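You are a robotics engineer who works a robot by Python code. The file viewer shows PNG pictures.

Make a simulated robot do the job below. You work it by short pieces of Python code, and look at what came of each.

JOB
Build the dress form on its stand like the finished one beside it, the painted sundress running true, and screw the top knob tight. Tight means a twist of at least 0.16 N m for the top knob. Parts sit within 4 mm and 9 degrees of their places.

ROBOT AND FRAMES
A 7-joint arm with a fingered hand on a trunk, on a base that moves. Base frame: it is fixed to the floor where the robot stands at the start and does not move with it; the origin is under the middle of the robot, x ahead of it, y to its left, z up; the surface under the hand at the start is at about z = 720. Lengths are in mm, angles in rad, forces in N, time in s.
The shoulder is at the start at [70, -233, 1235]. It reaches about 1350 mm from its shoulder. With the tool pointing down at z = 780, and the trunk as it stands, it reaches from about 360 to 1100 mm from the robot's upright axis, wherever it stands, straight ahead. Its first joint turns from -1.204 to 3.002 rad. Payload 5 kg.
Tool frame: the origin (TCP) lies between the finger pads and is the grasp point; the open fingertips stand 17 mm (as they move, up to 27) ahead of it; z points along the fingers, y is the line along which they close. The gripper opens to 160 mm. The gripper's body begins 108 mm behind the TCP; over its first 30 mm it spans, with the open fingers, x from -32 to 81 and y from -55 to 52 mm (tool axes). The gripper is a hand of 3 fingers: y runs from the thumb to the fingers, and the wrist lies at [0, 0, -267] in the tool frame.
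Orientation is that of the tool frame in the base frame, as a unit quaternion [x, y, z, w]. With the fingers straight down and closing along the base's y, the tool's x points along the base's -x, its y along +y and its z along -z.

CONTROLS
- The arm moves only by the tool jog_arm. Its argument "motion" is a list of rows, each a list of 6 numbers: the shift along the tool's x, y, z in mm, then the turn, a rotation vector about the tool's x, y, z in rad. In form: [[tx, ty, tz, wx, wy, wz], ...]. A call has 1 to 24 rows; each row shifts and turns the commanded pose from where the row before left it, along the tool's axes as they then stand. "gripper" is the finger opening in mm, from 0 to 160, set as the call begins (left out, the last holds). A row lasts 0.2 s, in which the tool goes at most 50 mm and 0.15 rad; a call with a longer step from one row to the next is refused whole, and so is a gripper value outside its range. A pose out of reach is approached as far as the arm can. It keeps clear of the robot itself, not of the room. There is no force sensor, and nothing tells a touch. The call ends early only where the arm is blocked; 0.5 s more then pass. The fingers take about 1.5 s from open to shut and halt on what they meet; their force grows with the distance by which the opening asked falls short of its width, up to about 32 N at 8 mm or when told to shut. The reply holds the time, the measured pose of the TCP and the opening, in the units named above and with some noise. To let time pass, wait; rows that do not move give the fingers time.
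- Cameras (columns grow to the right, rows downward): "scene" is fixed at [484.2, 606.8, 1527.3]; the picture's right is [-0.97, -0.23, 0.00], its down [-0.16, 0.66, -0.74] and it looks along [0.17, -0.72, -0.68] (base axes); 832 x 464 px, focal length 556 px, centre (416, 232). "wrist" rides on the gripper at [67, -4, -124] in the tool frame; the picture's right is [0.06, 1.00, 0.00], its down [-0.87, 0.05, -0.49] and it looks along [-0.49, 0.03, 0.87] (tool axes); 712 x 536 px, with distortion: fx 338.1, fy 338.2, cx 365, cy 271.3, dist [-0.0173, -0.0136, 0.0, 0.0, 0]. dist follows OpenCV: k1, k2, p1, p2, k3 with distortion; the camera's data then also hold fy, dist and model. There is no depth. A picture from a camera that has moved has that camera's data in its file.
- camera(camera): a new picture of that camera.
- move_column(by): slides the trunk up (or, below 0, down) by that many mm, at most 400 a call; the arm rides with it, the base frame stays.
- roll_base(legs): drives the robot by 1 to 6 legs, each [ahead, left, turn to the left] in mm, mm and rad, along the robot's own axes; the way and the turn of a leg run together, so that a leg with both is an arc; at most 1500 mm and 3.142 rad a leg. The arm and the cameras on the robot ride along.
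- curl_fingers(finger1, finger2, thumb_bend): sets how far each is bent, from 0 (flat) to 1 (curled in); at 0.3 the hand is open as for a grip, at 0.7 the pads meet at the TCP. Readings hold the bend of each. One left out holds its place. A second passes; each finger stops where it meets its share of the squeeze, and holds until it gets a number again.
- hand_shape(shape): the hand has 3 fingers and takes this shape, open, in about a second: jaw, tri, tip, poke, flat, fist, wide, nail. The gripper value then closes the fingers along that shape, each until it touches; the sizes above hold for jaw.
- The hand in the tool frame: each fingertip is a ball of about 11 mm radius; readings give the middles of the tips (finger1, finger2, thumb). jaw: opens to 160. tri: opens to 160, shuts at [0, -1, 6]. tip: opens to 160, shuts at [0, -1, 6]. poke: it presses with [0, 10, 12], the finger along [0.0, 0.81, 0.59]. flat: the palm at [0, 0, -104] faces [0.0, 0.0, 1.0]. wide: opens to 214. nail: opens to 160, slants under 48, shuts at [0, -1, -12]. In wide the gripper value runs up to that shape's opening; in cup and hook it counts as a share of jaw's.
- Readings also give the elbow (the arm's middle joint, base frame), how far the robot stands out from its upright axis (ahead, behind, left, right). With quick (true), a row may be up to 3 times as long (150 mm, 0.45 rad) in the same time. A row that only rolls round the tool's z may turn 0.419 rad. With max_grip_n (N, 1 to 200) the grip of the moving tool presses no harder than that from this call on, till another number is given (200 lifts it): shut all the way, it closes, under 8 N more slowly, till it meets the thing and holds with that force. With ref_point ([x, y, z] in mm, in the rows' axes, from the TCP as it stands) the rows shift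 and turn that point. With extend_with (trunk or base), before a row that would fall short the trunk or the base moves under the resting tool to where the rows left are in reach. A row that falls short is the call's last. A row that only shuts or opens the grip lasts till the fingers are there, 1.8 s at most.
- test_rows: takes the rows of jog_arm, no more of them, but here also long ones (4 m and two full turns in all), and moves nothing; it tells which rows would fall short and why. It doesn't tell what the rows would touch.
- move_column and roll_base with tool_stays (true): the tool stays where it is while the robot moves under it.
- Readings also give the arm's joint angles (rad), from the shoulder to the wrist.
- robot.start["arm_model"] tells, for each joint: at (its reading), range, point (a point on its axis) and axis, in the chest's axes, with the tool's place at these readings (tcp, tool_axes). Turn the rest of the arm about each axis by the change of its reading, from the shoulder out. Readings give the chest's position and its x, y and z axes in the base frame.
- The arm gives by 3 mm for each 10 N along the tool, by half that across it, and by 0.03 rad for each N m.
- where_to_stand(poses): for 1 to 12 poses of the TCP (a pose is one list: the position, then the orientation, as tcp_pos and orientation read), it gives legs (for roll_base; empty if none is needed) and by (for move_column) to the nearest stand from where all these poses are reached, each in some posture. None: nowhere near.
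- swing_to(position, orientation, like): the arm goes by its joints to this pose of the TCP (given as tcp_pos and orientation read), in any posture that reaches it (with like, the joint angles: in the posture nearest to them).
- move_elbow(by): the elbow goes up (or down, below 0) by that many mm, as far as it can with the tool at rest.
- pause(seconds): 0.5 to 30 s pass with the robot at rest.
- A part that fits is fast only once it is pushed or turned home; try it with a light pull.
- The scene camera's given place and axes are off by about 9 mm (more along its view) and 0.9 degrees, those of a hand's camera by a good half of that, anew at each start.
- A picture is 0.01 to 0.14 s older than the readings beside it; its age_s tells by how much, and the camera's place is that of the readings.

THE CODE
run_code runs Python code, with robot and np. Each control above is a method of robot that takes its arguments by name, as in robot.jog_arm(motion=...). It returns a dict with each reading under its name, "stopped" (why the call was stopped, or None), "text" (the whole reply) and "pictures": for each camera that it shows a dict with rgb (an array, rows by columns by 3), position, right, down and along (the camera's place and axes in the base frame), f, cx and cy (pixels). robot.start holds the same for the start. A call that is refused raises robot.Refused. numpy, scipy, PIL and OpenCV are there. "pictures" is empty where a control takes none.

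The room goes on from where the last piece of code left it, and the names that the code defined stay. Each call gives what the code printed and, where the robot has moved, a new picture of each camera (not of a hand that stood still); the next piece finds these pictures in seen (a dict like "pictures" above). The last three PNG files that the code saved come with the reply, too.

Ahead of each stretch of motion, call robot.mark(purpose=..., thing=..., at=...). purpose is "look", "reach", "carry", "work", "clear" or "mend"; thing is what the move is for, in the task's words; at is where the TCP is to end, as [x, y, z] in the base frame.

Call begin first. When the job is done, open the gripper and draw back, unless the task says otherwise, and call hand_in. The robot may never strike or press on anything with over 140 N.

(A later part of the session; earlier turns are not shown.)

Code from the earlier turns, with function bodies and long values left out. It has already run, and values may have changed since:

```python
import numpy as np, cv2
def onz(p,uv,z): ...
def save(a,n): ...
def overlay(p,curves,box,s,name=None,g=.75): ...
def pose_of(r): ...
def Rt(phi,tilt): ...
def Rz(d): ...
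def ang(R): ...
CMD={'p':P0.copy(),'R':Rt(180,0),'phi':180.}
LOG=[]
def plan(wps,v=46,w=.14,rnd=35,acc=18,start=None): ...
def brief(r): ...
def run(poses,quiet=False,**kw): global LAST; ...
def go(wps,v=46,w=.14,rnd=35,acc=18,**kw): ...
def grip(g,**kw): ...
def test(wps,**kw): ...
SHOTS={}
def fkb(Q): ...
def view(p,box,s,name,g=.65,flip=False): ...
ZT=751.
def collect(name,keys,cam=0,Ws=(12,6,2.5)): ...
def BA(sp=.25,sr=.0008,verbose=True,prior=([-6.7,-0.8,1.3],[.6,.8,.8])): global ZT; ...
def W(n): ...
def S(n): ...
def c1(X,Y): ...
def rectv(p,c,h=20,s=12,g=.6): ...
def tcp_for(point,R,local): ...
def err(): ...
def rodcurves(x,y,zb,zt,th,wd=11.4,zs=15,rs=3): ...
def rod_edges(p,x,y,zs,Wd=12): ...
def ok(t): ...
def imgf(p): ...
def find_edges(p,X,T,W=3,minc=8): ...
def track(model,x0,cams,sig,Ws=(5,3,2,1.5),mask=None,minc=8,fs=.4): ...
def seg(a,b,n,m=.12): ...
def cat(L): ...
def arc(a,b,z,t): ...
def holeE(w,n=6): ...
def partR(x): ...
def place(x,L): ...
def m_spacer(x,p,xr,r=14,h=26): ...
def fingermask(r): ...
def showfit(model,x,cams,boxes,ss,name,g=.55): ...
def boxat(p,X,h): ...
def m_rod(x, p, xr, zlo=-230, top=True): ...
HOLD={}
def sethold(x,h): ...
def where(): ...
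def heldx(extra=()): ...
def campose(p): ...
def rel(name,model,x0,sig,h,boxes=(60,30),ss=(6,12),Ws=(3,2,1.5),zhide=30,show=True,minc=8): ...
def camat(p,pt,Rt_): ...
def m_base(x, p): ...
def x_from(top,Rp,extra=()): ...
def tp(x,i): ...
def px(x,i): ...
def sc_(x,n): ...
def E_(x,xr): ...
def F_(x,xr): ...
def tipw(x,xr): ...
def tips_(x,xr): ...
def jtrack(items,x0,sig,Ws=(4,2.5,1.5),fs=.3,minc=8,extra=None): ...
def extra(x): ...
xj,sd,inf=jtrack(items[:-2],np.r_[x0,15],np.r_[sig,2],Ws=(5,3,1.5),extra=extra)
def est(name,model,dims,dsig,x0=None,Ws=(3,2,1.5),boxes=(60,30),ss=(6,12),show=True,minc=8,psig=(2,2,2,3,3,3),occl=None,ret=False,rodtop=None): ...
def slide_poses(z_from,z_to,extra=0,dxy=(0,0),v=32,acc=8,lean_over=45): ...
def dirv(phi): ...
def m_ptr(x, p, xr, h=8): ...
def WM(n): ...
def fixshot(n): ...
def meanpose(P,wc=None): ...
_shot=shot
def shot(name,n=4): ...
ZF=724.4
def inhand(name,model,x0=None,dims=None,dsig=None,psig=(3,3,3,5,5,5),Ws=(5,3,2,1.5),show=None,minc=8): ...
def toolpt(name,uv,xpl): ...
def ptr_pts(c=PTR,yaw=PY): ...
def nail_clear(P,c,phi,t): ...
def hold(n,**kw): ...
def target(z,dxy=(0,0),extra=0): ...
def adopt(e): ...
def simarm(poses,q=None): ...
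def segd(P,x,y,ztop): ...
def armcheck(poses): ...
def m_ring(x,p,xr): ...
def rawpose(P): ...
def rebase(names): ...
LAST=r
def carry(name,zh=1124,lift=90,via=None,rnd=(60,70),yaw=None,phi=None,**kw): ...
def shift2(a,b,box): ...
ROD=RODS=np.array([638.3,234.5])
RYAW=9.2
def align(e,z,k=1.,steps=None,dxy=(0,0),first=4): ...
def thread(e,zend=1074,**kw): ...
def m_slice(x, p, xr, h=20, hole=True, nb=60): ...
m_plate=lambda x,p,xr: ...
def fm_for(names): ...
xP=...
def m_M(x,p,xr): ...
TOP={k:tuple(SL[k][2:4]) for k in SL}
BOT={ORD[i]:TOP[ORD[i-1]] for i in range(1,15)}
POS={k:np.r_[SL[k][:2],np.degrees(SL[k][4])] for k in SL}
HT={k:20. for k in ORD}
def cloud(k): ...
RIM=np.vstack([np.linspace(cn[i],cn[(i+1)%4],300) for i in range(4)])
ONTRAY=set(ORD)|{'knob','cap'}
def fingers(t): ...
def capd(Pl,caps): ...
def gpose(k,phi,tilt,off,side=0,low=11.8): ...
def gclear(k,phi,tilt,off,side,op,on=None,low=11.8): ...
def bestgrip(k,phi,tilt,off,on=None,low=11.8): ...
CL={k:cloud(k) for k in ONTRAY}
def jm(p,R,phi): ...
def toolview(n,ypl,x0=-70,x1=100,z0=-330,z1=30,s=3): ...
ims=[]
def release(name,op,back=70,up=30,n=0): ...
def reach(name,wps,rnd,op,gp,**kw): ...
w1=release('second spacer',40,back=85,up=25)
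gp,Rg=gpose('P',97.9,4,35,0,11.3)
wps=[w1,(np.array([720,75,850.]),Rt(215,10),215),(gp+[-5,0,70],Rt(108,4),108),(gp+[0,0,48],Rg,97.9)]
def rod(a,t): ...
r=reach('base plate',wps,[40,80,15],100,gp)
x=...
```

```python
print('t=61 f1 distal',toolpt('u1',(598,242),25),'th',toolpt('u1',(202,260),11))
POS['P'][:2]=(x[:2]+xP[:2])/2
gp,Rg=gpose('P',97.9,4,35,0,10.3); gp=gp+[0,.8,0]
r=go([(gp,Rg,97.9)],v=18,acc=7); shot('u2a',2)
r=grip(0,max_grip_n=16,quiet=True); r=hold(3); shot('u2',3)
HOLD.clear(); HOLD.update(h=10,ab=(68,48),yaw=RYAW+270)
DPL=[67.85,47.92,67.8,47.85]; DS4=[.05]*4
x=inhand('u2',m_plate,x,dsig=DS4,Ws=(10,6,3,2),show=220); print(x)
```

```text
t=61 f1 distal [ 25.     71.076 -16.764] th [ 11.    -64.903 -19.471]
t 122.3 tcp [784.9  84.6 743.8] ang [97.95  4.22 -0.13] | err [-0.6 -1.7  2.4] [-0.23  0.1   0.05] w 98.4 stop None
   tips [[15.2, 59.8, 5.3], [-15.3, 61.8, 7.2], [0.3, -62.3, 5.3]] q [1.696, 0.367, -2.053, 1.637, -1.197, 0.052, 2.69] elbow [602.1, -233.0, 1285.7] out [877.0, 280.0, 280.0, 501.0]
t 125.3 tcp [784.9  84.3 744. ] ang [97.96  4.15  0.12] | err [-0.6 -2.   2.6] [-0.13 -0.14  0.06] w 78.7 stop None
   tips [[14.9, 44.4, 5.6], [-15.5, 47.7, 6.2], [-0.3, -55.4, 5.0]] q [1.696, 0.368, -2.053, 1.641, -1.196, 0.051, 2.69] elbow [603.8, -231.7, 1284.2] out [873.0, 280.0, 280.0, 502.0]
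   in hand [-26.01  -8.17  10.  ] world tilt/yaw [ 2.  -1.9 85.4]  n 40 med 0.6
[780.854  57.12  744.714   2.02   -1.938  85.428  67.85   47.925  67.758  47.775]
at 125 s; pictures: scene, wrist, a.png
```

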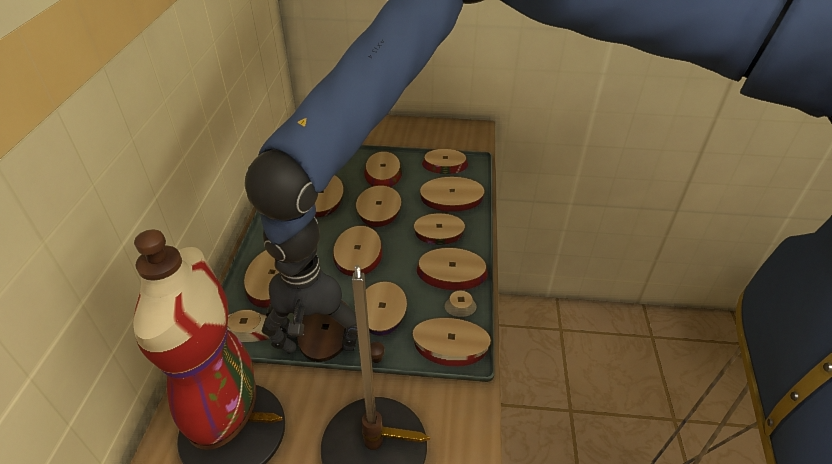

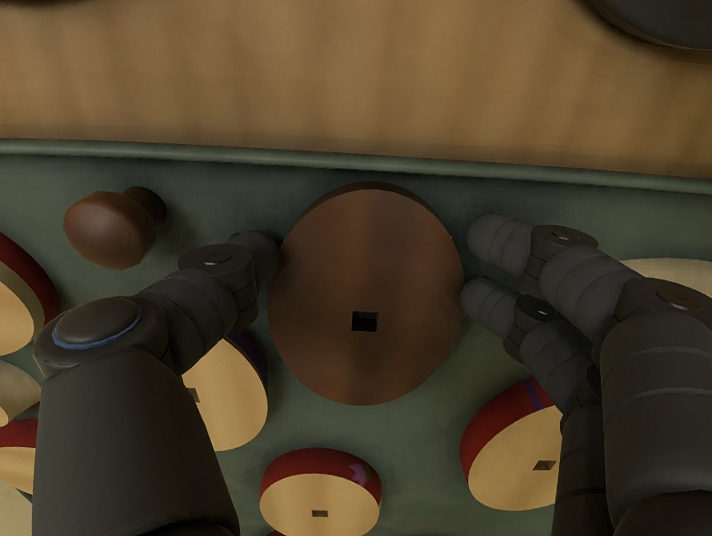

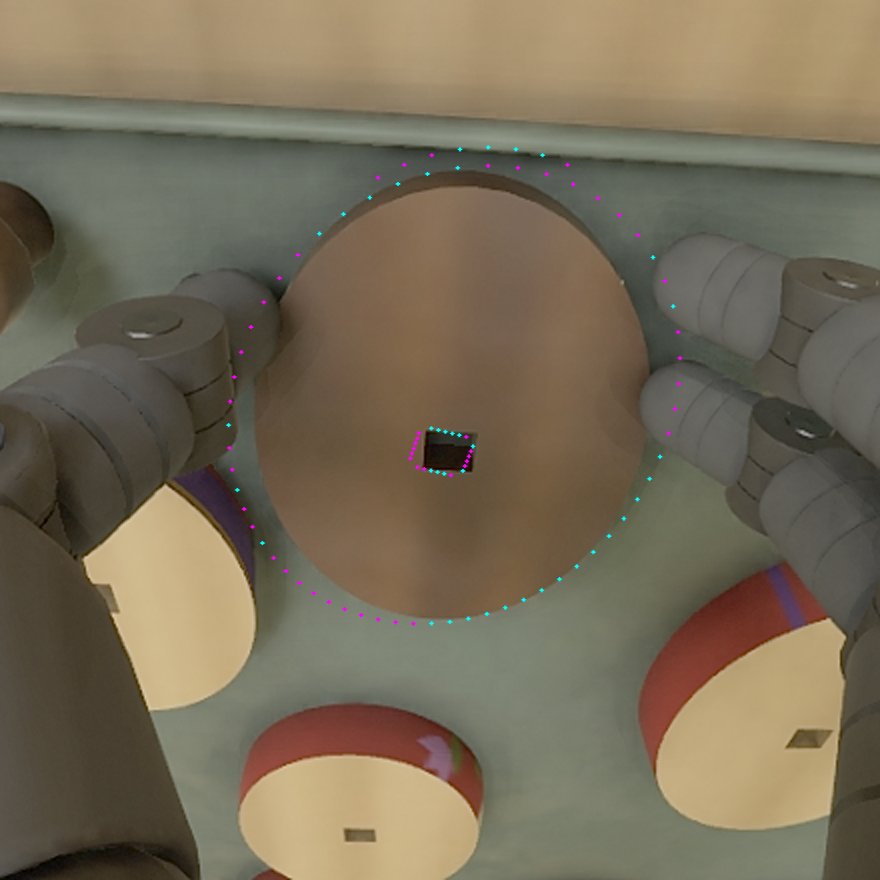

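```python
print(LAST['bend'])
def fit_from_click(name,model,uv,z,yaw,dims,dsig,psig=(3,3,2,3,3,4),Ws=(8,5,3,2),show=220):
    w=W(name); c=onz(w,uv,z)[0]; HOLD.pop('loc',None)
    return inhand(name,model,np.r_[c,0,0,yaw,dims],dsig=dsig,psig=psig,Ws=Ws,show=show)
x=fit_from_click('u2',m_plate,(365,321.5),734.4,99,DPL,DS4,show=None); print(x)
r=robot.curl_fingers(finger1=0.68); LAST=r; brief(r); print(r['bend'])
shot('u3',3); x=inhand('u3',m_plate,x,dsig=DS4,Ws=(6,4,3,2),show=220); print(x)
```

```text
[0.53, 0.52, 0.48]
   in hand [-35.02  -6.29  21.87] world tilt/yaw [ 0.1 -0.1 96.9]  n 84 med 0.11
[784.421  47.963 733.547   0.086  -0.073  96.921  67.847  47.926  67.795  47.85 ]
t 126.3 tcp [784.9  84.1 744.5] ang [97.96  4.16  0.28] | err [-0.6 -2.2  3.1] [-0.12 -0.3   0.06] w 83.1 stop None
   tips [[14.7, 42.5, 7.8], [-15.4, 44.5, 8.0], [-0.7, -55.1, 5.3]] q [1.698, 0.368, -2.053, 1.641, -1.196, 0.049, 2.691] elbow [603.8, -231.7, 1284.2] out [873.0, 280.0, 280.0, 502.0]
[0.54, 0.53, 0.49]
   in hand [-35.7   -6.98  23.35] world tilt/yaw [ 0.1 -0.1 96.3] moved [-0.68 -0.69  1.48] [0.2 0.  0.5] n 82 med 0.08
[783.935  46.948 733.07    0.114  -0.088  96.349  67.848  47.927  67.788  47.85 ]
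at 126 s; pictures: scene, wrist, a.png
```

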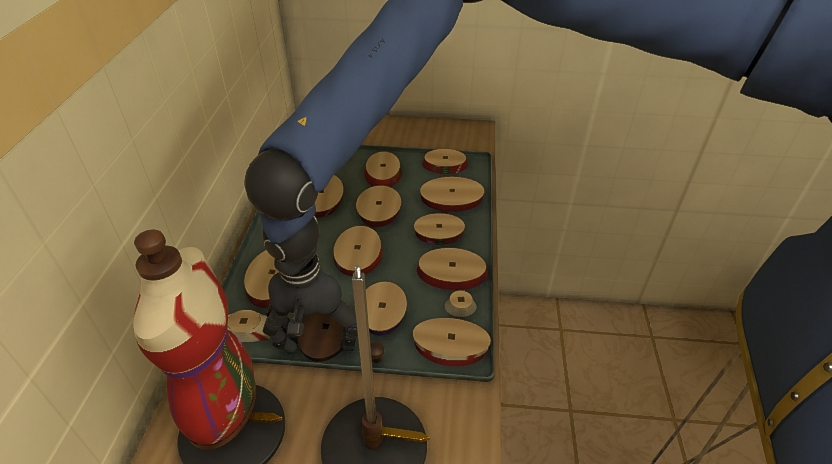

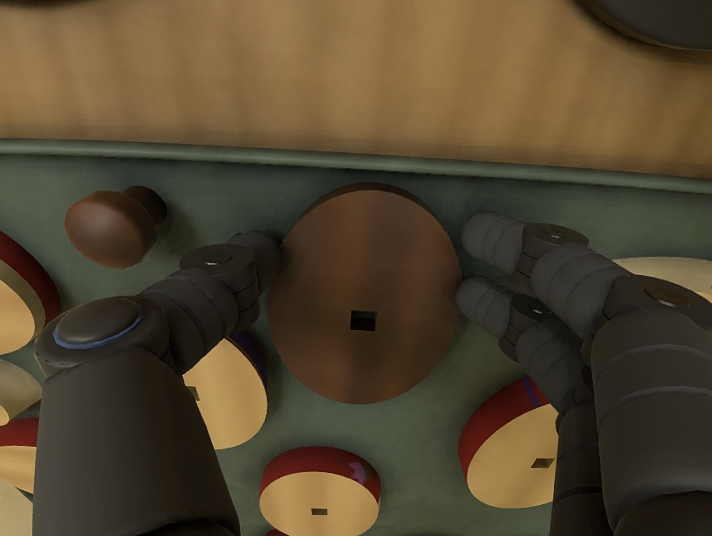

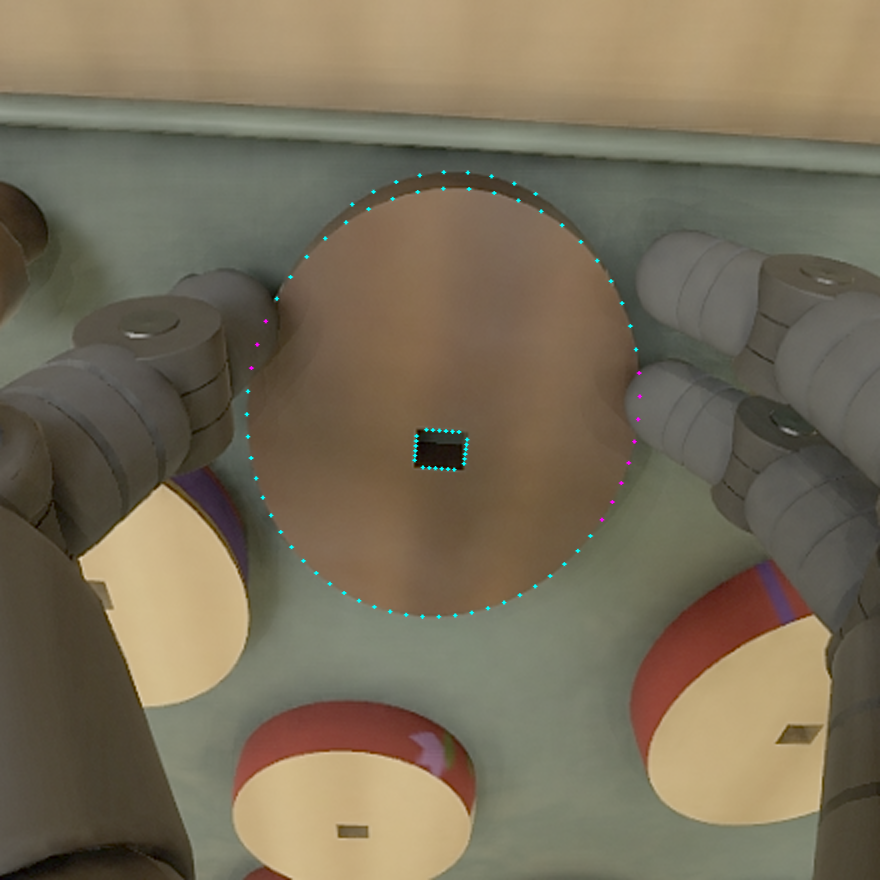

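```python
POS['P']=np.r_[x[:2]+[0,-.5],x[5]]; CL['P']=cloud('P')
def fingers(t):
    out=[]; al=np.radians(np.interp(t,[16,27.5,32,60,90],[57,52,48,26,-3]))
    for x0 in (15,-15):
        a=np.array([x0,t,6.]); k=a+25*np.array([0,np.sin(al),-np.cos(al)]); out+=[(a,k,10.3),(k-[4,0,0],k+[4,0,0],12.5)]
    al=np.radians(np.interp(t,[16,28,33,60,91],[33,27,24,7,-8])); a=np.array([0,-t-1,5.3]); k=a+23.5*np.array([0,-np.sin(al),-np.cos(al)])
    return out+[(a,k,11.5),(k-[4,0,0],k+[4,0,0],12.5)]
print(gclear('P',96.3,0,0,1,104,low=13.7))
gp,Rg=gpose('P',POS['P'][2],0,0,1,13.7); print(gp)
robot.mark(purpose='mend',thing='base plate',at=gp.tolist())
r=run([(CMD['p']+[0,0,d],CMD['R'],CMD['phi']) for d in (2,4,5)],gripper=104,quiet=True)
r=go([(gp+[0,1.5,2.5],Rg,POS['P'][2]),(gp+[0,1.5,-.9],Rg,POS['P'][2])],v=14,acc=7,rnd=3); shot('u4',2)
r=grip(0,max_grip_n=12,quiet=True); r=hold(3); shot('u5',3)
HOLD.pop('loc'); x=inhand('u5',m_plate,x,dsig=DS4,Ws=(10,6,3,2),show=220); print(x)
```

```text
(array([6.469, 6.461, 3.472]), np.float64(-3.1892308322624334), 'I')
[784.929  46.559 743.8  ]
t 128.7 tcp [784.3  46.9 744.4] ang [96.    0.23 -0.26] | err [-0.6 -1.2  1.5] [-0.26  0.23 -0.35] w 104.0 stop None
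   tips [[14.5, 61.7, 7.2], [-14.9, 62.2, 6.7], [-0.8, -64.1, 4.6]] q [1.695, 0.468, -2.047, 1.67, -1.148, 0.066, 2.655] elbow [584.3, -285.4, 1281.5] out [877.0, 280.0, 280.0, 557.0]
t 130.8 tcp [784.6  46.4 744.8] ang [96.    0.23 -0.26] | err [-0.3 -1.7  1.9] [-0.26  0.23 -0.35] w 86.2 stop None
   tips [[15.2, 53.1, 5.9], [-14.8, 53.3, 6.5], [0.9, -56.6, 5.6]] q [1.696, 0.468, -2.046, 1.669, -1.152, 0.07, 2.655] elbow [584.3, -285.4, 1281.5] out [875.0, 280.0, 280.0, 556.0]
   in hand [ 0.2  -1.65 21.26] world tilt/yaw [-0.1 -0.1 96.7]  n 76 med 0.13
[783.078  46.956 732.95   -0.052  -0.083  96.684  67.843  47.921  67.788  47.85 ]
at 131 s; pictures: scene, wrist, a.png
```

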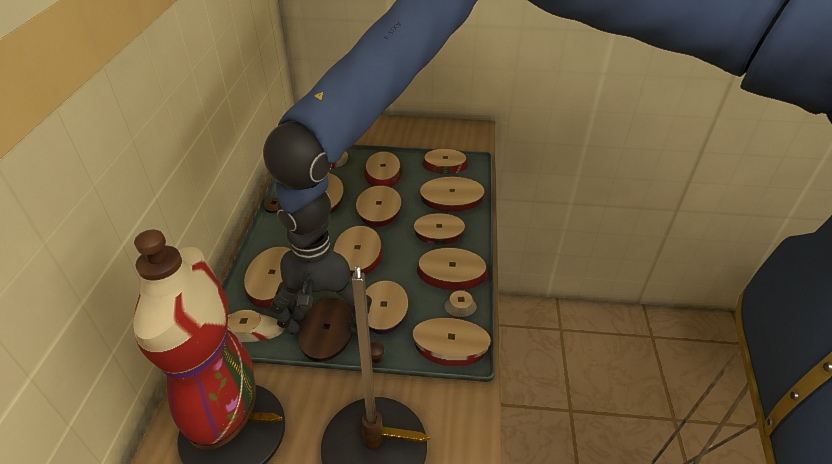

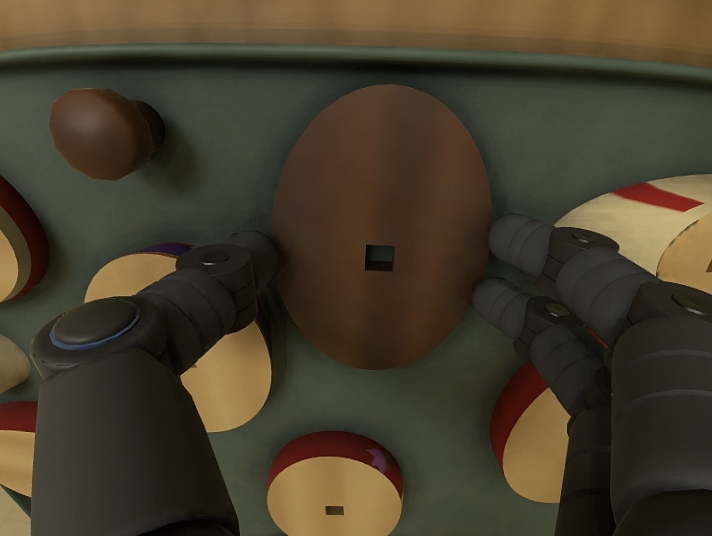

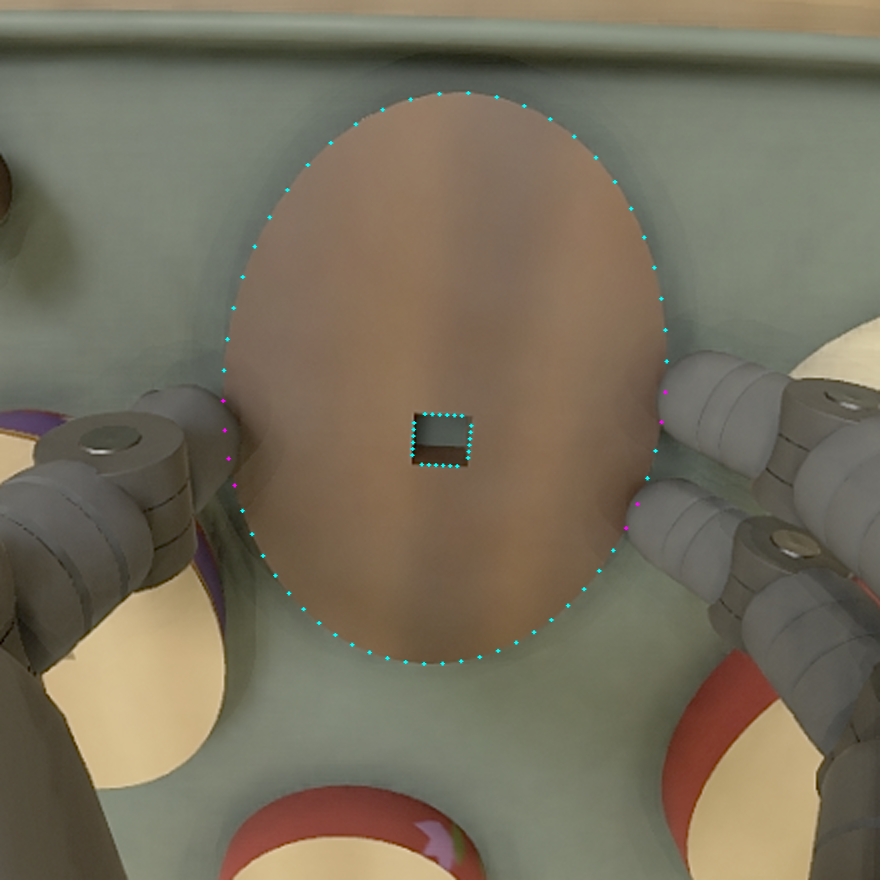

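```python
robot.mark(purpose='carry',thing='base plate',at=[*ROD,1012])
r=run([(CMD['p']+[0,0,d],CMD['R'],CMD['phi']) for d in (2,5,10,15)]); shot('u6',3)
w=W('u6'); p,R=meanpose(SHOTS['u6'][0])
x=inhand('u6',m_plate,dims=DPL,dsig=DS4,psig=(3,3,10,5,5,5),Ws=(14,10,6,3,2),show=220); print(x)
```

```text
t 132.1 tcp [784.2  44.9 760.1] ang [96.    0.24 -0.09] | err [-0.7 -3.2  2.2] [-0.25  0.07 -0.35] w 59.5 stop None
   tips [[15.1, 40.2, 6.5], [-15.5, 39.7, 6.2], [0.4, -41.2, 5.1]] q [1.712, 0.473, -2.035, 1.681, -1.168, 0.079, 2.658] elbow [581.1, -289.7, 1294.6] out [870.0, 280.0, 280.0, 559.0]
   in hand [ 0.55 -1.89 35.47] world tilt/yaw [-0.1 -0.1 96.6] moved [ 0.35 -0.23 14.22] [ 0.1 -0.1  0. ] n 68 med 0.11
[782.923  46.517 733.616  -0.092  -0.1    96.624  67.85   47.906  67.8    47.85 ]
at 133 s; pictures: scene, wrist, a.png
```

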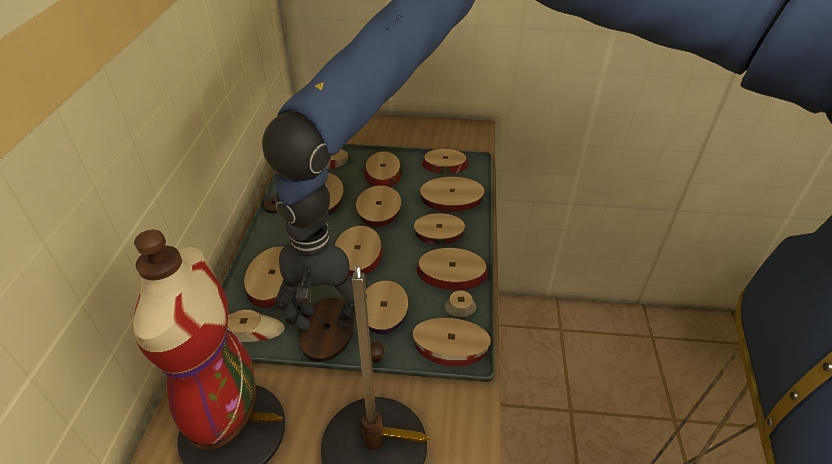

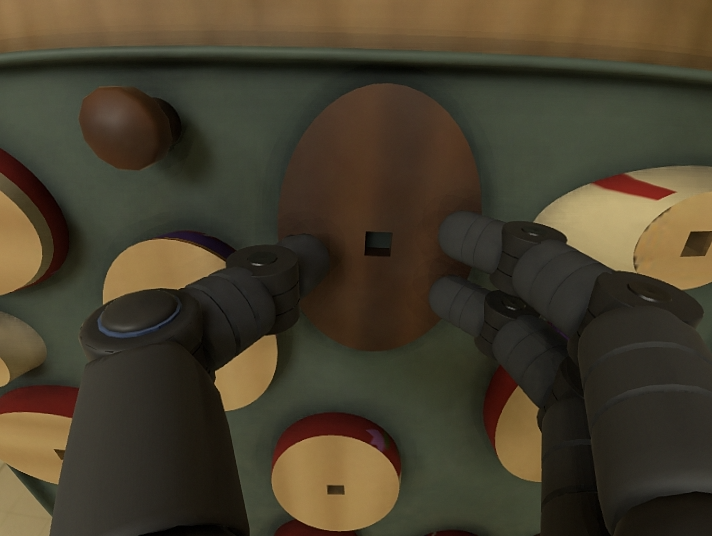

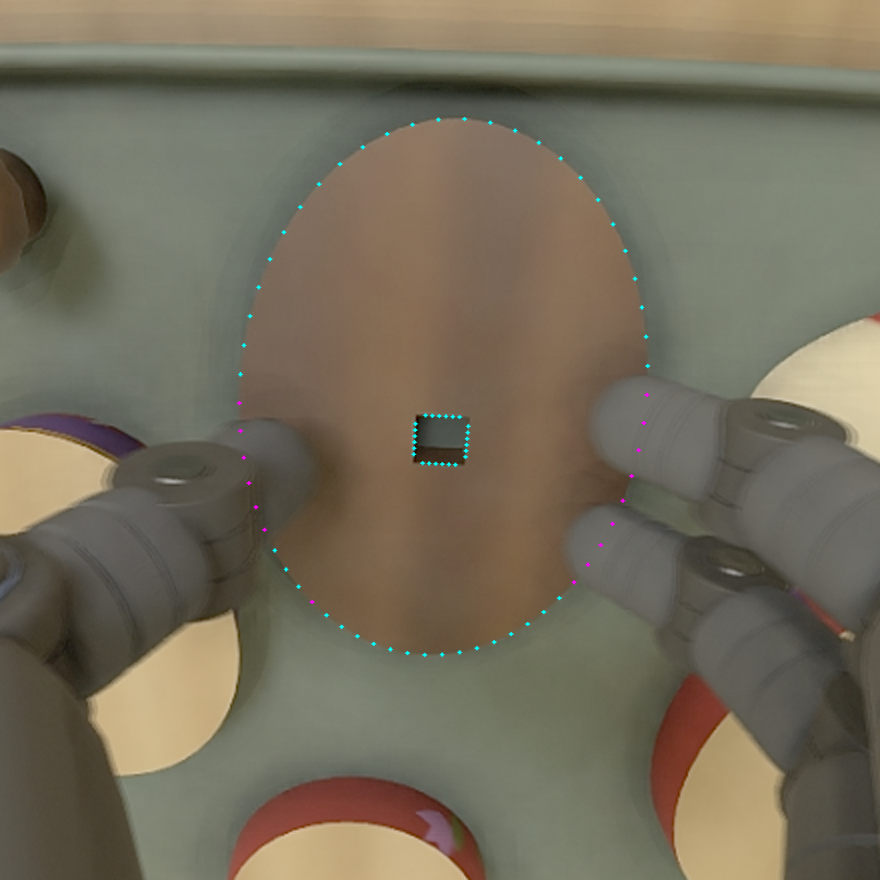

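```python
for n in ('u1','u2a','u3','u4','u5','u6'):
    P=SHOTS[n][0]; p,R=meanpose(P); c=W(n); x0=np.r_[xP[:2] if n in('u1','u2a') else x[:2],734,0,0,97,DPL]
    xx,inf=track(m_plate,x0,[c],[3,3,3,.1,.1,3,*DS4],Ws=(10,6,3,2),mask=fingermask(P['r']))
    print(n,'TCP above tray',round(p[2]-xx[2]+10,2),'cmd-ZF',round(P['cmd']['p'][2]-ZF,2),'diff',round(p[2]-xx[2]+10-P['cmd']['p'][2]+ZF,2),xx[:2].round(1),inf['med'])
def m_top(x,p,xr): return m_slice(x,p,xr)
def scenefit(k,n):
    xx,inf=track(m_slice,np.r_[POS[k][:2],ZT,0,0,POS[k][2],TOP[k],BOT[k]],[S(n)],[4,4,.01,.01,.01,4,.1,.1,.3,.3],Ws=(4,3,2,1.5),mask=fingermask(SHOTS[n][0]['r'])); return xx,inf
for k in 'ILKHM':
    a=scenefit(k,'start')[0];b=scenefit(k,'u6')[0]; print(k,(b-a)[[0,1,5]].round(1))
POS['P']=np.r_[x[:2],x[5]]; CL['P']=cloud('P')
for ph in (88,92,96.6):
    for off in (0,4,8): print(ph,off,bestgrip('P',ph,0,off,low=10.8))
```

```text
u1 TCP above tray 67.03 cmd-ZF 66.03 diff 1.0 [790.2  51.2] 0.09
u2a TCP above tray 19.26 cmd-ZF 17.03 diff 2.23 [789.8  51.4] 0.11
u3 TCP above tray 20.8 cmd-ZF 17.03 diff 3.77 [784.   46.9] 0.08
u4 TCP above tray 19.35 cmd-ZF 18.5 diff 0.85 [784.5  46.9] 0.1
u5 TCP above tray 21.22 cmd-ZF 18.5 diff 2.72 [783.1  47. ] 0.12
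u6 TCP above tray 35.43 cmd-ZF 33.5 diff 1.93 [782.9  46.5] 0.11
I [-2.2 -3.4  1.8]
L [0.2 0.8 0.3]
K [-0.1 -0.2 -0.3]
H [-0.1 -0.3  0.9]
M [-0.   0.   0.1]
88 0 (108, 2, array([9.7, 7.9, 3.7]), np.float64(3.3), 'I')
88 4 (106, 0, array([7.6, 4.6, 4.5]), np.float64(5.2), 'M')
88 8 (106, 0, array([8.6, 4.6, 4.4]), np.float64(5.2), 'M')
92 0 (102, 2, array([6.6, 5.5, 0.9]), np.float64(0.9), 'I')
92 4 (102, 0, array([5.3, 3.2, 2.8]), np.float64(3.2), 'I')
92 8 (106, 0, array([8.2, 5. , 4.9]), np.float64(5.8), 'I')
96.6 0 (106, 6, array([12.1, 12.1, -1. ]), np.float64(-1.4), 'I')
96.6 4 (110, 6, array([14.6, 13.6,  1. ]), np.float64(0.3), 'I')
96.6 8 (100, 0, array([4.6, 2.4, 2.2]), np.float64(2.6), 'I')
at 133 s; pictures: none, as the robot has not moved
```

```python
import inspect,time
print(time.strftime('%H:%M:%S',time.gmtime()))
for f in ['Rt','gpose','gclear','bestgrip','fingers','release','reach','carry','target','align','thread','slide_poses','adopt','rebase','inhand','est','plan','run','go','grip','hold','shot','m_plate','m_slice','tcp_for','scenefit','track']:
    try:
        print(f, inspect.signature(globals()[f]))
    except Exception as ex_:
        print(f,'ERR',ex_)
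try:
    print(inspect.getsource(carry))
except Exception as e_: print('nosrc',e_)
print(CMD); print(HOLD); print(POS); print(x,DPL,DS4); print(ONTRAY)
shot('r0',1)
print(SHOTS['r0'].keys())
```

```text
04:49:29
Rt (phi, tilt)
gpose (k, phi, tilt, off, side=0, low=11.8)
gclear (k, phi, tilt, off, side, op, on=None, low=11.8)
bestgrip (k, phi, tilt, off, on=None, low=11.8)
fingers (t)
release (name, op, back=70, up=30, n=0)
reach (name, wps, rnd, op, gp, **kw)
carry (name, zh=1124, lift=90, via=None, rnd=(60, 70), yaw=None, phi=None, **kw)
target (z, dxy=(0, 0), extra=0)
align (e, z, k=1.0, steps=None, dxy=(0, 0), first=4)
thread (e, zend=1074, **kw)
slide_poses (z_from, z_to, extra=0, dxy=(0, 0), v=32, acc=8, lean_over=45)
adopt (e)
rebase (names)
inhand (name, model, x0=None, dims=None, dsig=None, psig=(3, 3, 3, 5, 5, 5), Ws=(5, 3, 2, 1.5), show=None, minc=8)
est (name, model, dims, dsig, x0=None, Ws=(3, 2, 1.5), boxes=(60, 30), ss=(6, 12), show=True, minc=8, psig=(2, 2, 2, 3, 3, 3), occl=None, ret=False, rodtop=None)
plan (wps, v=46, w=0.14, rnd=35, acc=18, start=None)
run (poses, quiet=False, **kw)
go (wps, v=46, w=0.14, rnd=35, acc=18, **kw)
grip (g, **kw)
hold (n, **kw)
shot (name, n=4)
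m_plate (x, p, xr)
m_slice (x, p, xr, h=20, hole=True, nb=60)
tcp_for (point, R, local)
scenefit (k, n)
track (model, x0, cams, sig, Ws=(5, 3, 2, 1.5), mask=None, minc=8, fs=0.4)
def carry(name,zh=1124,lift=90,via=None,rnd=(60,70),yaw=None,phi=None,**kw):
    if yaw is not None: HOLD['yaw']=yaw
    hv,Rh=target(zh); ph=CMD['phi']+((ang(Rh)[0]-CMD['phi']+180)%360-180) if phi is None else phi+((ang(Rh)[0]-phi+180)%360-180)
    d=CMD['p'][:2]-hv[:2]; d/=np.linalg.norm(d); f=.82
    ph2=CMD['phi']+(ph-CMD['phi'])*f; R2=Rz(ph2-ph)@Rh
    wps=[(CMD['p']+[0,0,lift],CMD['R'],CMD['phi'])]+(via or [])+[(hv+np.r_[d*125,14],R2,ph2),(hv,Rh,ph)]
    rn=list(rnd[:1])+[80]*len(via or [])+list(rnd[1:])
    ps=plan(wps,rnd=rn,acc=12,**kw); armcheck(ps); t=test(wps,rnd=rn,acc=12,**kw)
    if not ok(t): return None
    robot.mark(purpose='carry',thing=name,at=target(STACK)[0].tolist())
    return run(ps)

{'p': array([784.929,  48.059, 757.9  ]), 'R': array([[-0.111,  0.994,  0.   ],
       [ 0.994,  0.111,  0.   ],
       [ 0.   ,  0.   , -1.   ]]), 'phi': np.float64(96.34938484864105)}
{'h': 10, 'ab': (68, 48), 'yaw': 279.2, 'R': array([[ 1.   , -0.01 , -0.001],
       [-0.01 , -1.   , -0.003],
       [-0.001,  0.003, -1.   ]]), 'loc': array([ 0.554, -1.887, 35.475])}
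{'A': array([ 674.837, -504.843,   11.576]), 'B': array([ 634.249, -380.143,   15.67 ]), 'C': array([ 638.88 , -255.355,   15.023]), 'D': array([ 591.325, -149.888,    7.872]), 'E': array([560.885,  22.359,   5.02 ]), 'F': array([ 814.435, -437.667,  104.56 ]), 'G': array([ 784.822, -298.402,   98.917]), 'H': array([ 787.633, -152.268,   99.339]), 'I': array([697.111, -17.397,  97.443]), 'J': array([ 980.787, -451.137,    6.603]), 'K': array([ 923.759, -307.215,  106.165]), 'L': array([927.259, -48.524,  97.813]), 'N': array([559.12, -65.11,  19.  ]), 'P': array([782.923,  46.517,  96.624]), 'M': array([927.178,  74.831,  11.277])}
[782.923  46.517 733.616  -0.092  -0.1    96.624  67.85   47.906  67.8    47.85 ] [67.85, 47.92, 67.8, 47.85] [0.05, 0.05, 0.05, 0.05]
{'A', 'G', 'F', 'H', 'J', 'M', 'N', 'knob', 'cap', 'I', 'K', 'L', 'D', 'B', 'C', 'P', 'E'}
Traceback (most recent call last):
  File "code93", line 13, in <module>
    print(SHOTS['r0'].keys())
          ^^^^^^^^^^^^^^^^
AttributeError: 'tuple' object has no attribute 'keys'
at 134 s; pictures: none, as the robot has not moved
```

```python
view(W('r0'),(0,0,712,536),1.5,'a.png'); view(S('r0'),(0,0,832,464),1.6,'b.png')
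```

```text
at 134 s; pictures: a.png, b.png
```

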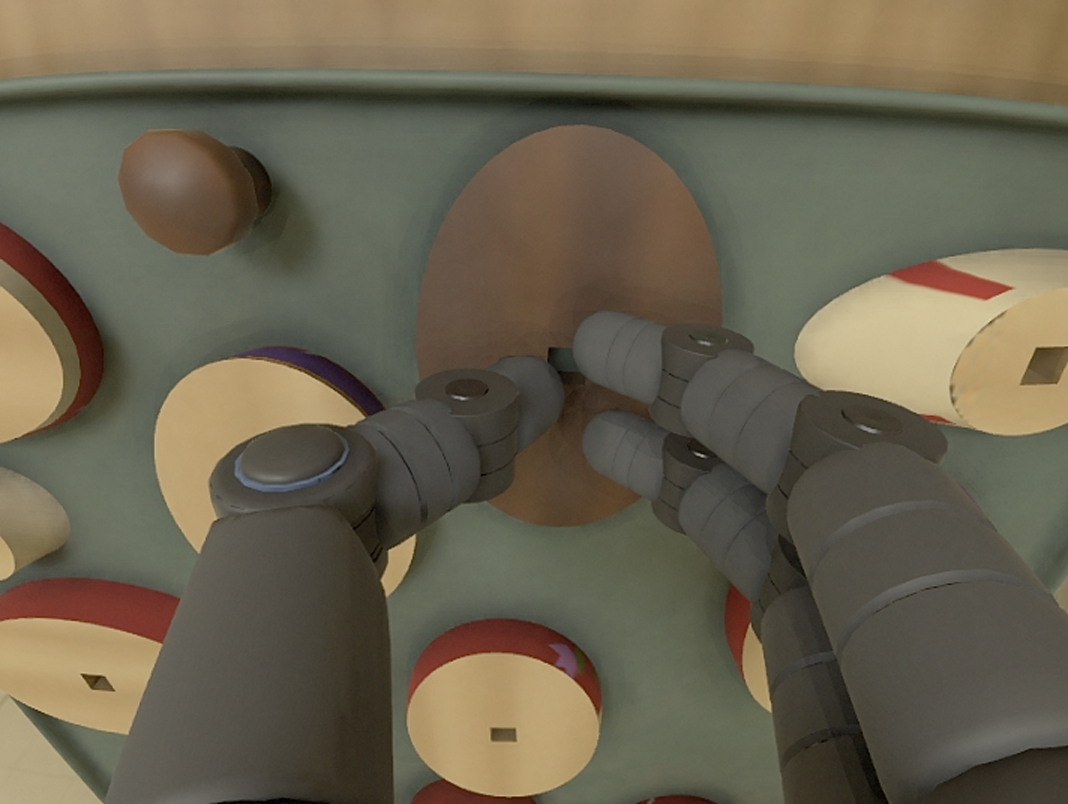

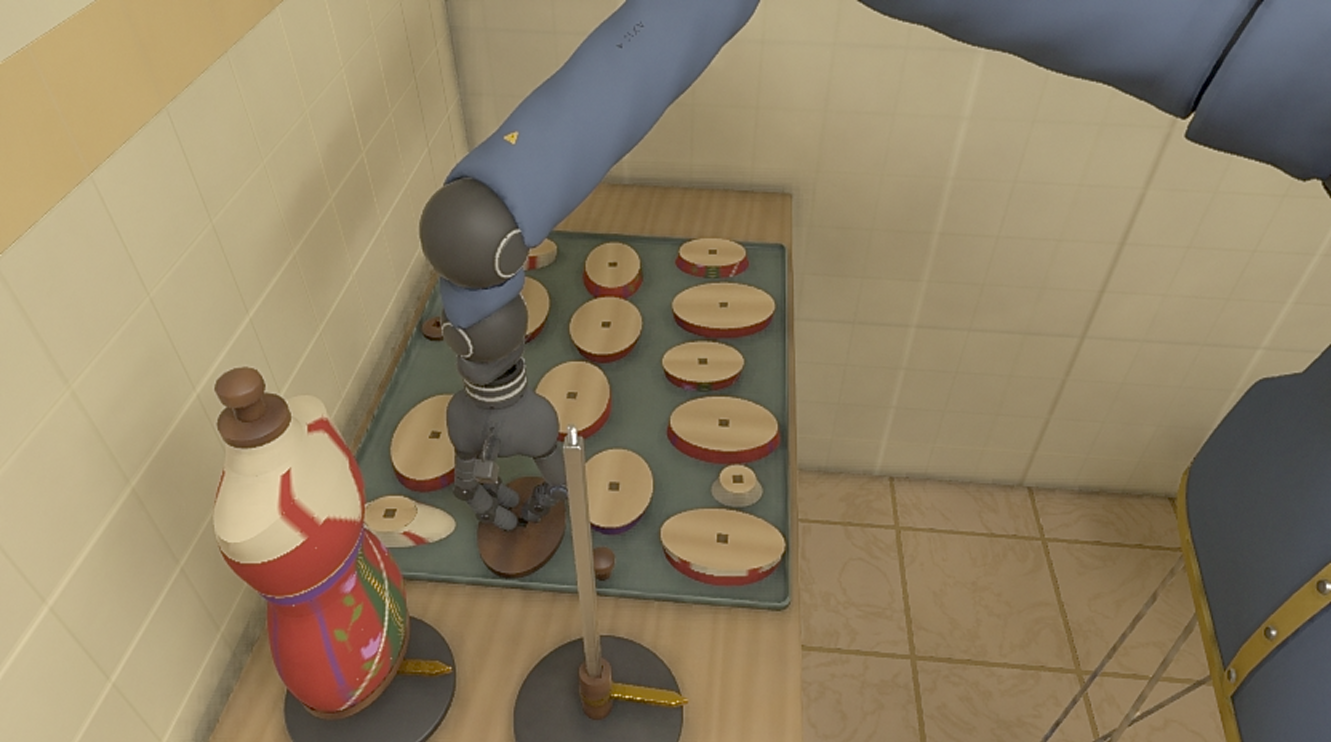

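```python
shot('r1',4)
cams=[W('r1'),S('r1')]; fm=fingermask(SHOTS['r1'][0]['r'])
xp,inf=track(m_plate,np.r_[POS['P'][:2],733.8,0,0,POS['P'][2],DPL],cams,np.r_[4,4,1,.3,.3,4,DS4],Ws=(4,3,2,1.5),mask=fm); print(xp,inf)
xi,inf=track(m_slice,np.r_[POS['I'][:2]+[-2.2,-3.4],ZT,0,0,POS['I'][2]+1.8,TOP['I'],BOT['I']],cams,[4,4,.5,.01,.01,4,.1,.1,.3,.3],Ws=(4,3,2,1.5),mask=fm); print(xi,inf)
xi2,inf=scenefit('I','r1'); print(xi2,inf)
print(SHOTS['r1'][0]['r']['fingertips'],pose_of(SHOTS['r1'][0]['r'])[0],CMD['p'])
print(TOP,BOT,HT)
```

```text
[783.265  46.456 734.294   0.331   1.7    97.39   67.848  47.868  67.797  47.842] {'n': 144, 'med': 0.25, 'sd': array([0.11, 0.08, 0.24, 0.24, 0.45, 0.22, 0.05, 0.12, 0.05, 0.05])}
[695.153 -20.423 744.582   0.001  -0.     98.717  58.923  44.121  53.506  39.823] {'n': 120, 'med': 0.23, 'sd': array([0.11, 0.2 , 0.2 , 0.01, 0.01, 0.46, 0.16, 0.14, 0.27, 0.32])}
[695.319 -21.044 744.464  -0.     -0.     99.172  57.993  44.612  53.594  39.82 ] {'n': 87, 'med': 0.08, 'sd': array([0.15, 0.17, 0.01, 0.01, 0.01, 0.75, 0.19, 0.1 , 0.27, 0.32])}
[[15.1, 40.2, 6.5], [-15.5, 39.7, 6.2], [0.4, -41.2, 5.1]] [784.2  44.9 760.1] [784.929  48.059 757.9  ]
{'A': (np.float64(50.8147026360207), np.float64(36.96993633197071)), 'B': (np.float64(72.85557053929224), np.float64(51.874873065540314)), 'C': (np.float64(53.72271372825723), np.float64(39.887573937522085)), 'D': (np.float64(65.83998765436125), np.float64(46.10861542733909)), 'E': (np.float64(67.60026495759267), np.float64(40.101290659178154)), 'F': (np.float64(57.23703305876332), np.float64(40.61769245435183)), 'G': (np.float64(62.09491169135573), np.float64(49.566653215903095)), 'H': (np.float64(65.05832728754199), np.float64(47.191074667167804)), 'I': (np.float64(57.91100920376569), np.float64(44.60357621029294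)), 'J': (np.float64(70.07289312610773), np.float64(30.958459233422722)), 'K': (np.float64(71.18326562636246), np.float64(50.424084257053586)), 'L': (np.float64(70.54191198311506), np.float64(49.75788868101752)), 'N': (21, 21), 'M': (30.4, 25.0), 'P': (67.8, 47.9)} {'K': (66.5, 47), 'B': (np.float64(71.18326562636246), np.float64(50.424084257053586)), 'L': (np.float64(72.85557053929224), np.float64(51.874873065540314)), 'D': (np.float64(70.54191198311506), np.float64(49.75788868101752)), 'F': (np.float64(65.83998765436125), np.float64(46.10861542733909)), 'A': (np.float64(57.23703305876332), np.float64(40.61769245435183)), 'C': (np.float64(50.8147026360207), np.float64(36.96993633197071)), 'I': (np.float64(53.72271372825723), np.float64(39.887573937522085)), 'G': (np.float64(57.91100920376569), np.float64(44.60357621029294)), 'H': (np.float64(62.09491169135573), np.float64(49.566653215903095)), 'E': (np.float64(65.05832728754199), np.float64(47.191074667167804)), 'J': (np.float64(67.60026495759267), np.float64(40.101290659178154)), 'M': (np.float64(70.07289312610773), np.float64(30.958459233422722)), 'N': (30.4, 25.0), 'P': (67.8, 47.9)} {'P': 10.0, 'K': 20.0, 'B': 20.0, 'L': 20.0, 'D': 20.0, 'F': 20.0, 'A': 20.0, 'C': 20.0, 'I': 20.0, 'G': 20.0, 'H': 20.0, 'E': 20.0, 'J': 20.0, 'M': 20.0, 'N': 20.0}
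at 134 s; pictures: none, as the robot has not moved
```

```python
POS['I']=np.array([695.25,-20.8,99.0]); CL['I']=cloud('I')
POS['P']=np.array([783.1,46.5,97.0]); CL['P']=cloud('P')
for phi in (88,92,97):
  for off in (0,4,8):
    for op in (102,106,110):
        own,c,j=gclear('P',phi,0,off,0,op,low=11)
        print(phi,off,op,own.round(1),round(c,1),j)
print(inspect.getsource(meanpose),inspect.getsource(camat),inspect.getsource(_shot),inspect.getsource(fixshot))
```

```text
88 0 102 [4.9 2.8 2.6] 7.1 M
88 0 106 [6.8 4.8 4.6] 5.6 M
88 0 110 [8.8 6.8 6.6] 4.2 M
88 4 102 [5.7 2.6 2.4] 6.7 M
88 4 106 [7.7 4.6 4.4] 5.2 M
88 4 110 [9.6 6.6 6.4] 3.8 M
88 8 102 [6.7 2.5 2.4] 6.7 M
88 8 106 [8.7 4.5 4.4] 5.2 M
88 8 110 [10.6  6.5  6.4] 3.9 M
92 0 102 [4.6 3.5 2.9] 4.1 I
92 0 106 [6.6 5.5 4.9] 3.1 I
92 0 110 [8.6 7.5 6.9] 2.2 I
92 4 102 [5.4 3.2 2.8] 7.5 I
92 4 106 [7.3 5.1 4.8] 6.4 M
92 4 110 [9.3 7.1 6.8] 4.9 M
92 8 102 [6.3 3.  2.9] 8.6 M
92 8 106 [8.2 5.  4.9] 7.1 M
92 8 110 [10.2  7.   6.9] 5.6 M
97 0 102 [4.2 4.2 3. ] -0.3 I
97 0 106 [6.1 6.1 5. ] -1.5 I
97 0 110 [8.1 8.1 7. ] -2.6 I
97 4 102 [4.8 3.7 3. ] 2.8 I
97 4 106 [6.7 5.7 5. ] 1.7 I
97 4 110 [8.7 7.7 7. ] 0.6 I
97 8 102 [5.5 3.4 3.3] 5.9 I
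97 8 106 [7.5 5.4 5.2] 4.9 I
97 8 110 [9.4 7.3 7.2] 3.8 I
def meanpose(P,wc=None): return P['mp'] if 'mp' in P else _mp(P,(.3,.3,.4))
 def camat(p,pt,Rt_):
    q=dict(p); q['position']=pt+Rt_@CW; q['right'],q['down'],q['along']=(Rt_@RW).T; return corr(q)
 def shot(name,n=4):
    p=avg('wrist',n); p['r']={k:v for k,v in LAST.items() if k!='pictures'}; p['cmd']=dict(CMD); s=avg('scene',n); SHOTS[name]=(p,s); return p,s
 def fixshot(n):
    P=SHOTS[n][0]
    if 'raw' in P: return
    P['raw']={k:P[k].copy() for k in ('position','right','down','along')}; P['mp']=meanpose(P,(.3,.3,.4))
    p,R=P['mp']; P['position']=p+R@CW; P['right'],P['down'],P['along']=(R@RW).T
at 134 s; pictures: none, as the robot has not moved
```

```python
def pinch_pose(phi,tilt,off,zc,side=0,c=None):
    f1=np.array([15,58,6.2]); th=np.array([0,-59,5.2]); u=(f1-th)/np.linalg.norm(f1-th); m=(f1+th)/2
    zz=np.array([0,0,1.])-u*u[2]; zz/=np.linalg.norm(zz); Q=np.c_[np.cross(u,zz),u,zz]
    R=Rt(phi,tilt)@Q.T; c=POS['P'][:2] if c is None else c
    return np.r_[c,zc]+dirv(phi)*off+dirv(phi-90)*side-R@m,R
def pclear(k,p,R,op):
    caps=fingers(op/2+10.3); res={}
    for j in ONTRAY|{'rim'}:
        C=RIM if j=='rim' else CL[j]
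        if np.linalg.norm(C[::10,:2]-p[:2],axis=1).min()>150: continue
        res[j]=capd((C-p)@R,caps)
    own=res.pop(k); j=min(res,key=lambda j:res[j].min()); return own.round(1),res[j].min().round(1),j
for phi in (92,95,97):
  for off in (2,4):
    for op in (104,108):
        p_,R_=pinch_pose(phi,25,off,ZF+10.5); print(phi,off,op,pclear('P',p_,R_,op),np.round(ang(R_),1))
p_,R_=pinch_pose(95,25,3,ZF+10.5)
print('tips z',[(p_+R_@np.array(t))[2]-ZF for t in ([15,58,6.2],[-15,54,6.2],[0,-59,5.2])])
# rod line in the tool frame
b=R_.T@(np.r_[POS['P'][:2],ZF]-p_); d=R_.T@np.array([0,0,1.])
for zt in (-60,-104,-135,-167,-267): print(zt,(b+d*(zt-b[2])/d[2]).round(1))
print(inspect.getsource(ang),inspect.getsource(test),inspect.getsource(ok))
print([ (l[0]['width'],l[0]['fingertips']) for l in LOG[-6:]])
```

```text
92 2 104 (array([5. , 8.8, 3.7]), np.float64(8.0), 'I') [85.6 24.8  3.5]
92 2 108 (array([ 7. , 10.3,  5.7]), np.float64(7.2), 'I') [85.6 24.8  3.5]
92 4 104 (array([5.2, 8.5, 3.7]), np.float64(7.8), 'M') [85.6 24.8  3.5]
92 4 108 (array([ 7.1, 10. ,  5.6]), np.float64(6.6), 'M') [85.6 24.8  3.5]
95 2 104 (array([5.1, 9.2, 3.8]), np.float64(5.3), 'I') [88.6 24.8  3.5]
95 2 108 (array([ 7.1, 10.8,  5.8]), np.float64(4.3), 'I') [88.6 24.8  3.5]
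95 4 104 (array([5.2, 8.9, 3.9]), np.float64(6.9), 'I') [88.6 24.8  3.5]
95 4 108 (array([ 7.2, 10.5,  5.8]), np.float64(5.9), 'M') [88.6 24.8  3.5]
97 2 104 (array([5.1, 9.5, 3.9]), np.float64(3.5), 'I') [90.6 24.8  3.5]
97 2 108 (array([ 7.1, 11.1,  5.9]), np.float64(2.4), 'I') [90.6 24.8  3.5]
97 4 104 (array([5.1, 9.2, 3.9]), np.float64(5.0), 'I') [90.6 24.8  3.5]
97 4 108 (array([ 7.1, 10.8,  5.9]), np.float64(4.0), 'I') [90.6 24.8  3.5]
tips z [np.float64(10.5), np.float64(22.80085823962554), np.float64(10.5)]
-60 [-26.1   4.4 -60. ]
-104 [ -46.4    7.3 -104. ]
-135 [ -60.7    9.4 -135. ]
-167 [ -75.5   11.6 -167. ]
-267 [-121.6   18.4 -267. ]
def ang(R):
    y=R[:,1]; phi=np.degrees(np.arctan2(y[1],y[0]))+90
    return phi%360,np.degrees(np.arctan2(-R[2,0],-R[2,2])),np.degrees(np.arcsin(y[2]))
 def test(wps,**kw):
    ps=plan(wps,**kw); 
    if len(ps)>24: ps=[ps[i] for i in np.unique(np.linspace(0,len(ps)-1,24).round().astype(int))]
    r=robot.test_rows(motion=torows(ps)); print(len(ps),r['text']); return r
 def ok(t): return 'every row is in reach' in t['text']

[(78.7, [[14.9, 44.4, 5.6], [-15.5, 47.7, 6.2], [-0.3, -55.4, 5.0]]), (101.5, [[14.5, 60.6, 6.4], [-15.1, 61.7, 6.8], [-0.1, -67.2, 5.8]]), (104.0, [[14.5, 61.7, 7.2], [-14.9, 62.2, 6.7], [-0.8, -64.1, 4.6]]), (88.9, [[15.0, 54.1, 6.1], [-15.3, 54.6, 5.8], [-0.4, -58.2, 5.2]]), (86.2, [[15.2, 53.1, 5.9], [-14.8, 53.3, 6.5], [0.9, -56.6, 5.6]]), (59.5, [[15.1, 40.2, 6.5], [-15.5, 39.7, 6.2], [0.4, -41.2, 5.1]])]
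at 134 s; pictures: none, as the robot has not moved
```

```python
PH=93.5; gp,gR=pinch_pose(PH,26,3,ZF+10.5); pre=gp+[0,0,26]
Rs=Rz(182.2)@gR; rel=Rz(182.2)@(gp-np.r_[POS['P'][:2],ZF]); a0=ang(gR)[0]
wps=[(pre,gR,a0),(gp,gR,a0),(gp+[0,0,90],gR,a0),(np.r_[ROD,1138]+rel+[100,-80,0],Rz(-30)@Rs,a0+152),(np.r_[ROD,1124]+rel,Rs,a0+182.2),(np.r_[ROD,802]+rel,Rs,a0+182.2)]
t=test(wps); armcheck(plan(wps))
if ok(t):
    robot.mark(purpose='mend',thing='bottom plate',at=gp.tolist())
    ps=plan([(CMD['p']+[0,0,3],CMD['R'],CMD['phi']),(pre,gR,a0)],rnd=3,w=.1,acc=10)
    for p_,R_,_ in ps: print((p_+R_@np.array([15,40,6]))[2]-ZF-11,end=' ')
    run(ps+[ps[-1]]*2,gripper=106); shot('r2',4)
    w=W('r2'); fm=fingermask(LAST)
    xp,inf=track(m_plate,np.r_[POS['P'][:2],734.2,0,0,POS['P'][2],DPL],[w],np.r_[4,4,3,.2,.2,4,DS4],Ws=(6,4,3,2,1.5),mask=fm); print(xp,inf)
    showfit(m_plate,xp,[w],[(0,0,712,536)],[1.6],'a.png'); print(meanpose(SHOTS['r2'][0])[0]-CMD['p'])
```

```text
24 every row is in reach
fingertips at the last pose, as now bent (base frame): [[630.0, 224.0, 809.0], [625.0, 251.0, 823.0], [654.0, 237.0, 816.0]]
   wrist/forearm axis to rod [100. 117.] to finished form 107 joint margin -0.04 last q [ 1.78  0.49 -2.05  2.02 -0.7   0.09 -0.04]
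19.637654279778076 19.98757705386356 20.532802589896505 21.30008726424944 22.24343857738063 23.120251960750238 23.814138450487803 24.294601157171314 24.540304253235036 t 136.6 tcp [784.3  44.3 770.2] ang [86.96 25.99  3.78] | err [ 1.6 -0.9  0.9] [-0.23 -0.14 -0.19] w 101.7 stop None
   tips [[15.5, 63.4, 7.0], [-14.9, 63.3, 5.6], [-0.3, -65.6, 4.7]] q [1.812, 0.14, -2.265, 1.597, -1.358, 0.105, 3.012] elbow [618.9, -115.4, 1343.5] out [873.0, 280.0, 280.0, 375.0]
[782.999  46.826 734.204   0.064   0.064  96.544  67.854  47.93   67.793  47.852] {'n': 91, 'med': 0.1, 'sd': array([0.07, 0.09, 0.12, 0.1 , 0.18, 0.19, 0.04, 0.05, 0.04, 0.05])}
[ 0.71  -0.624  0.963]
at 137 s; pictures: scene, wrist, a.png
```

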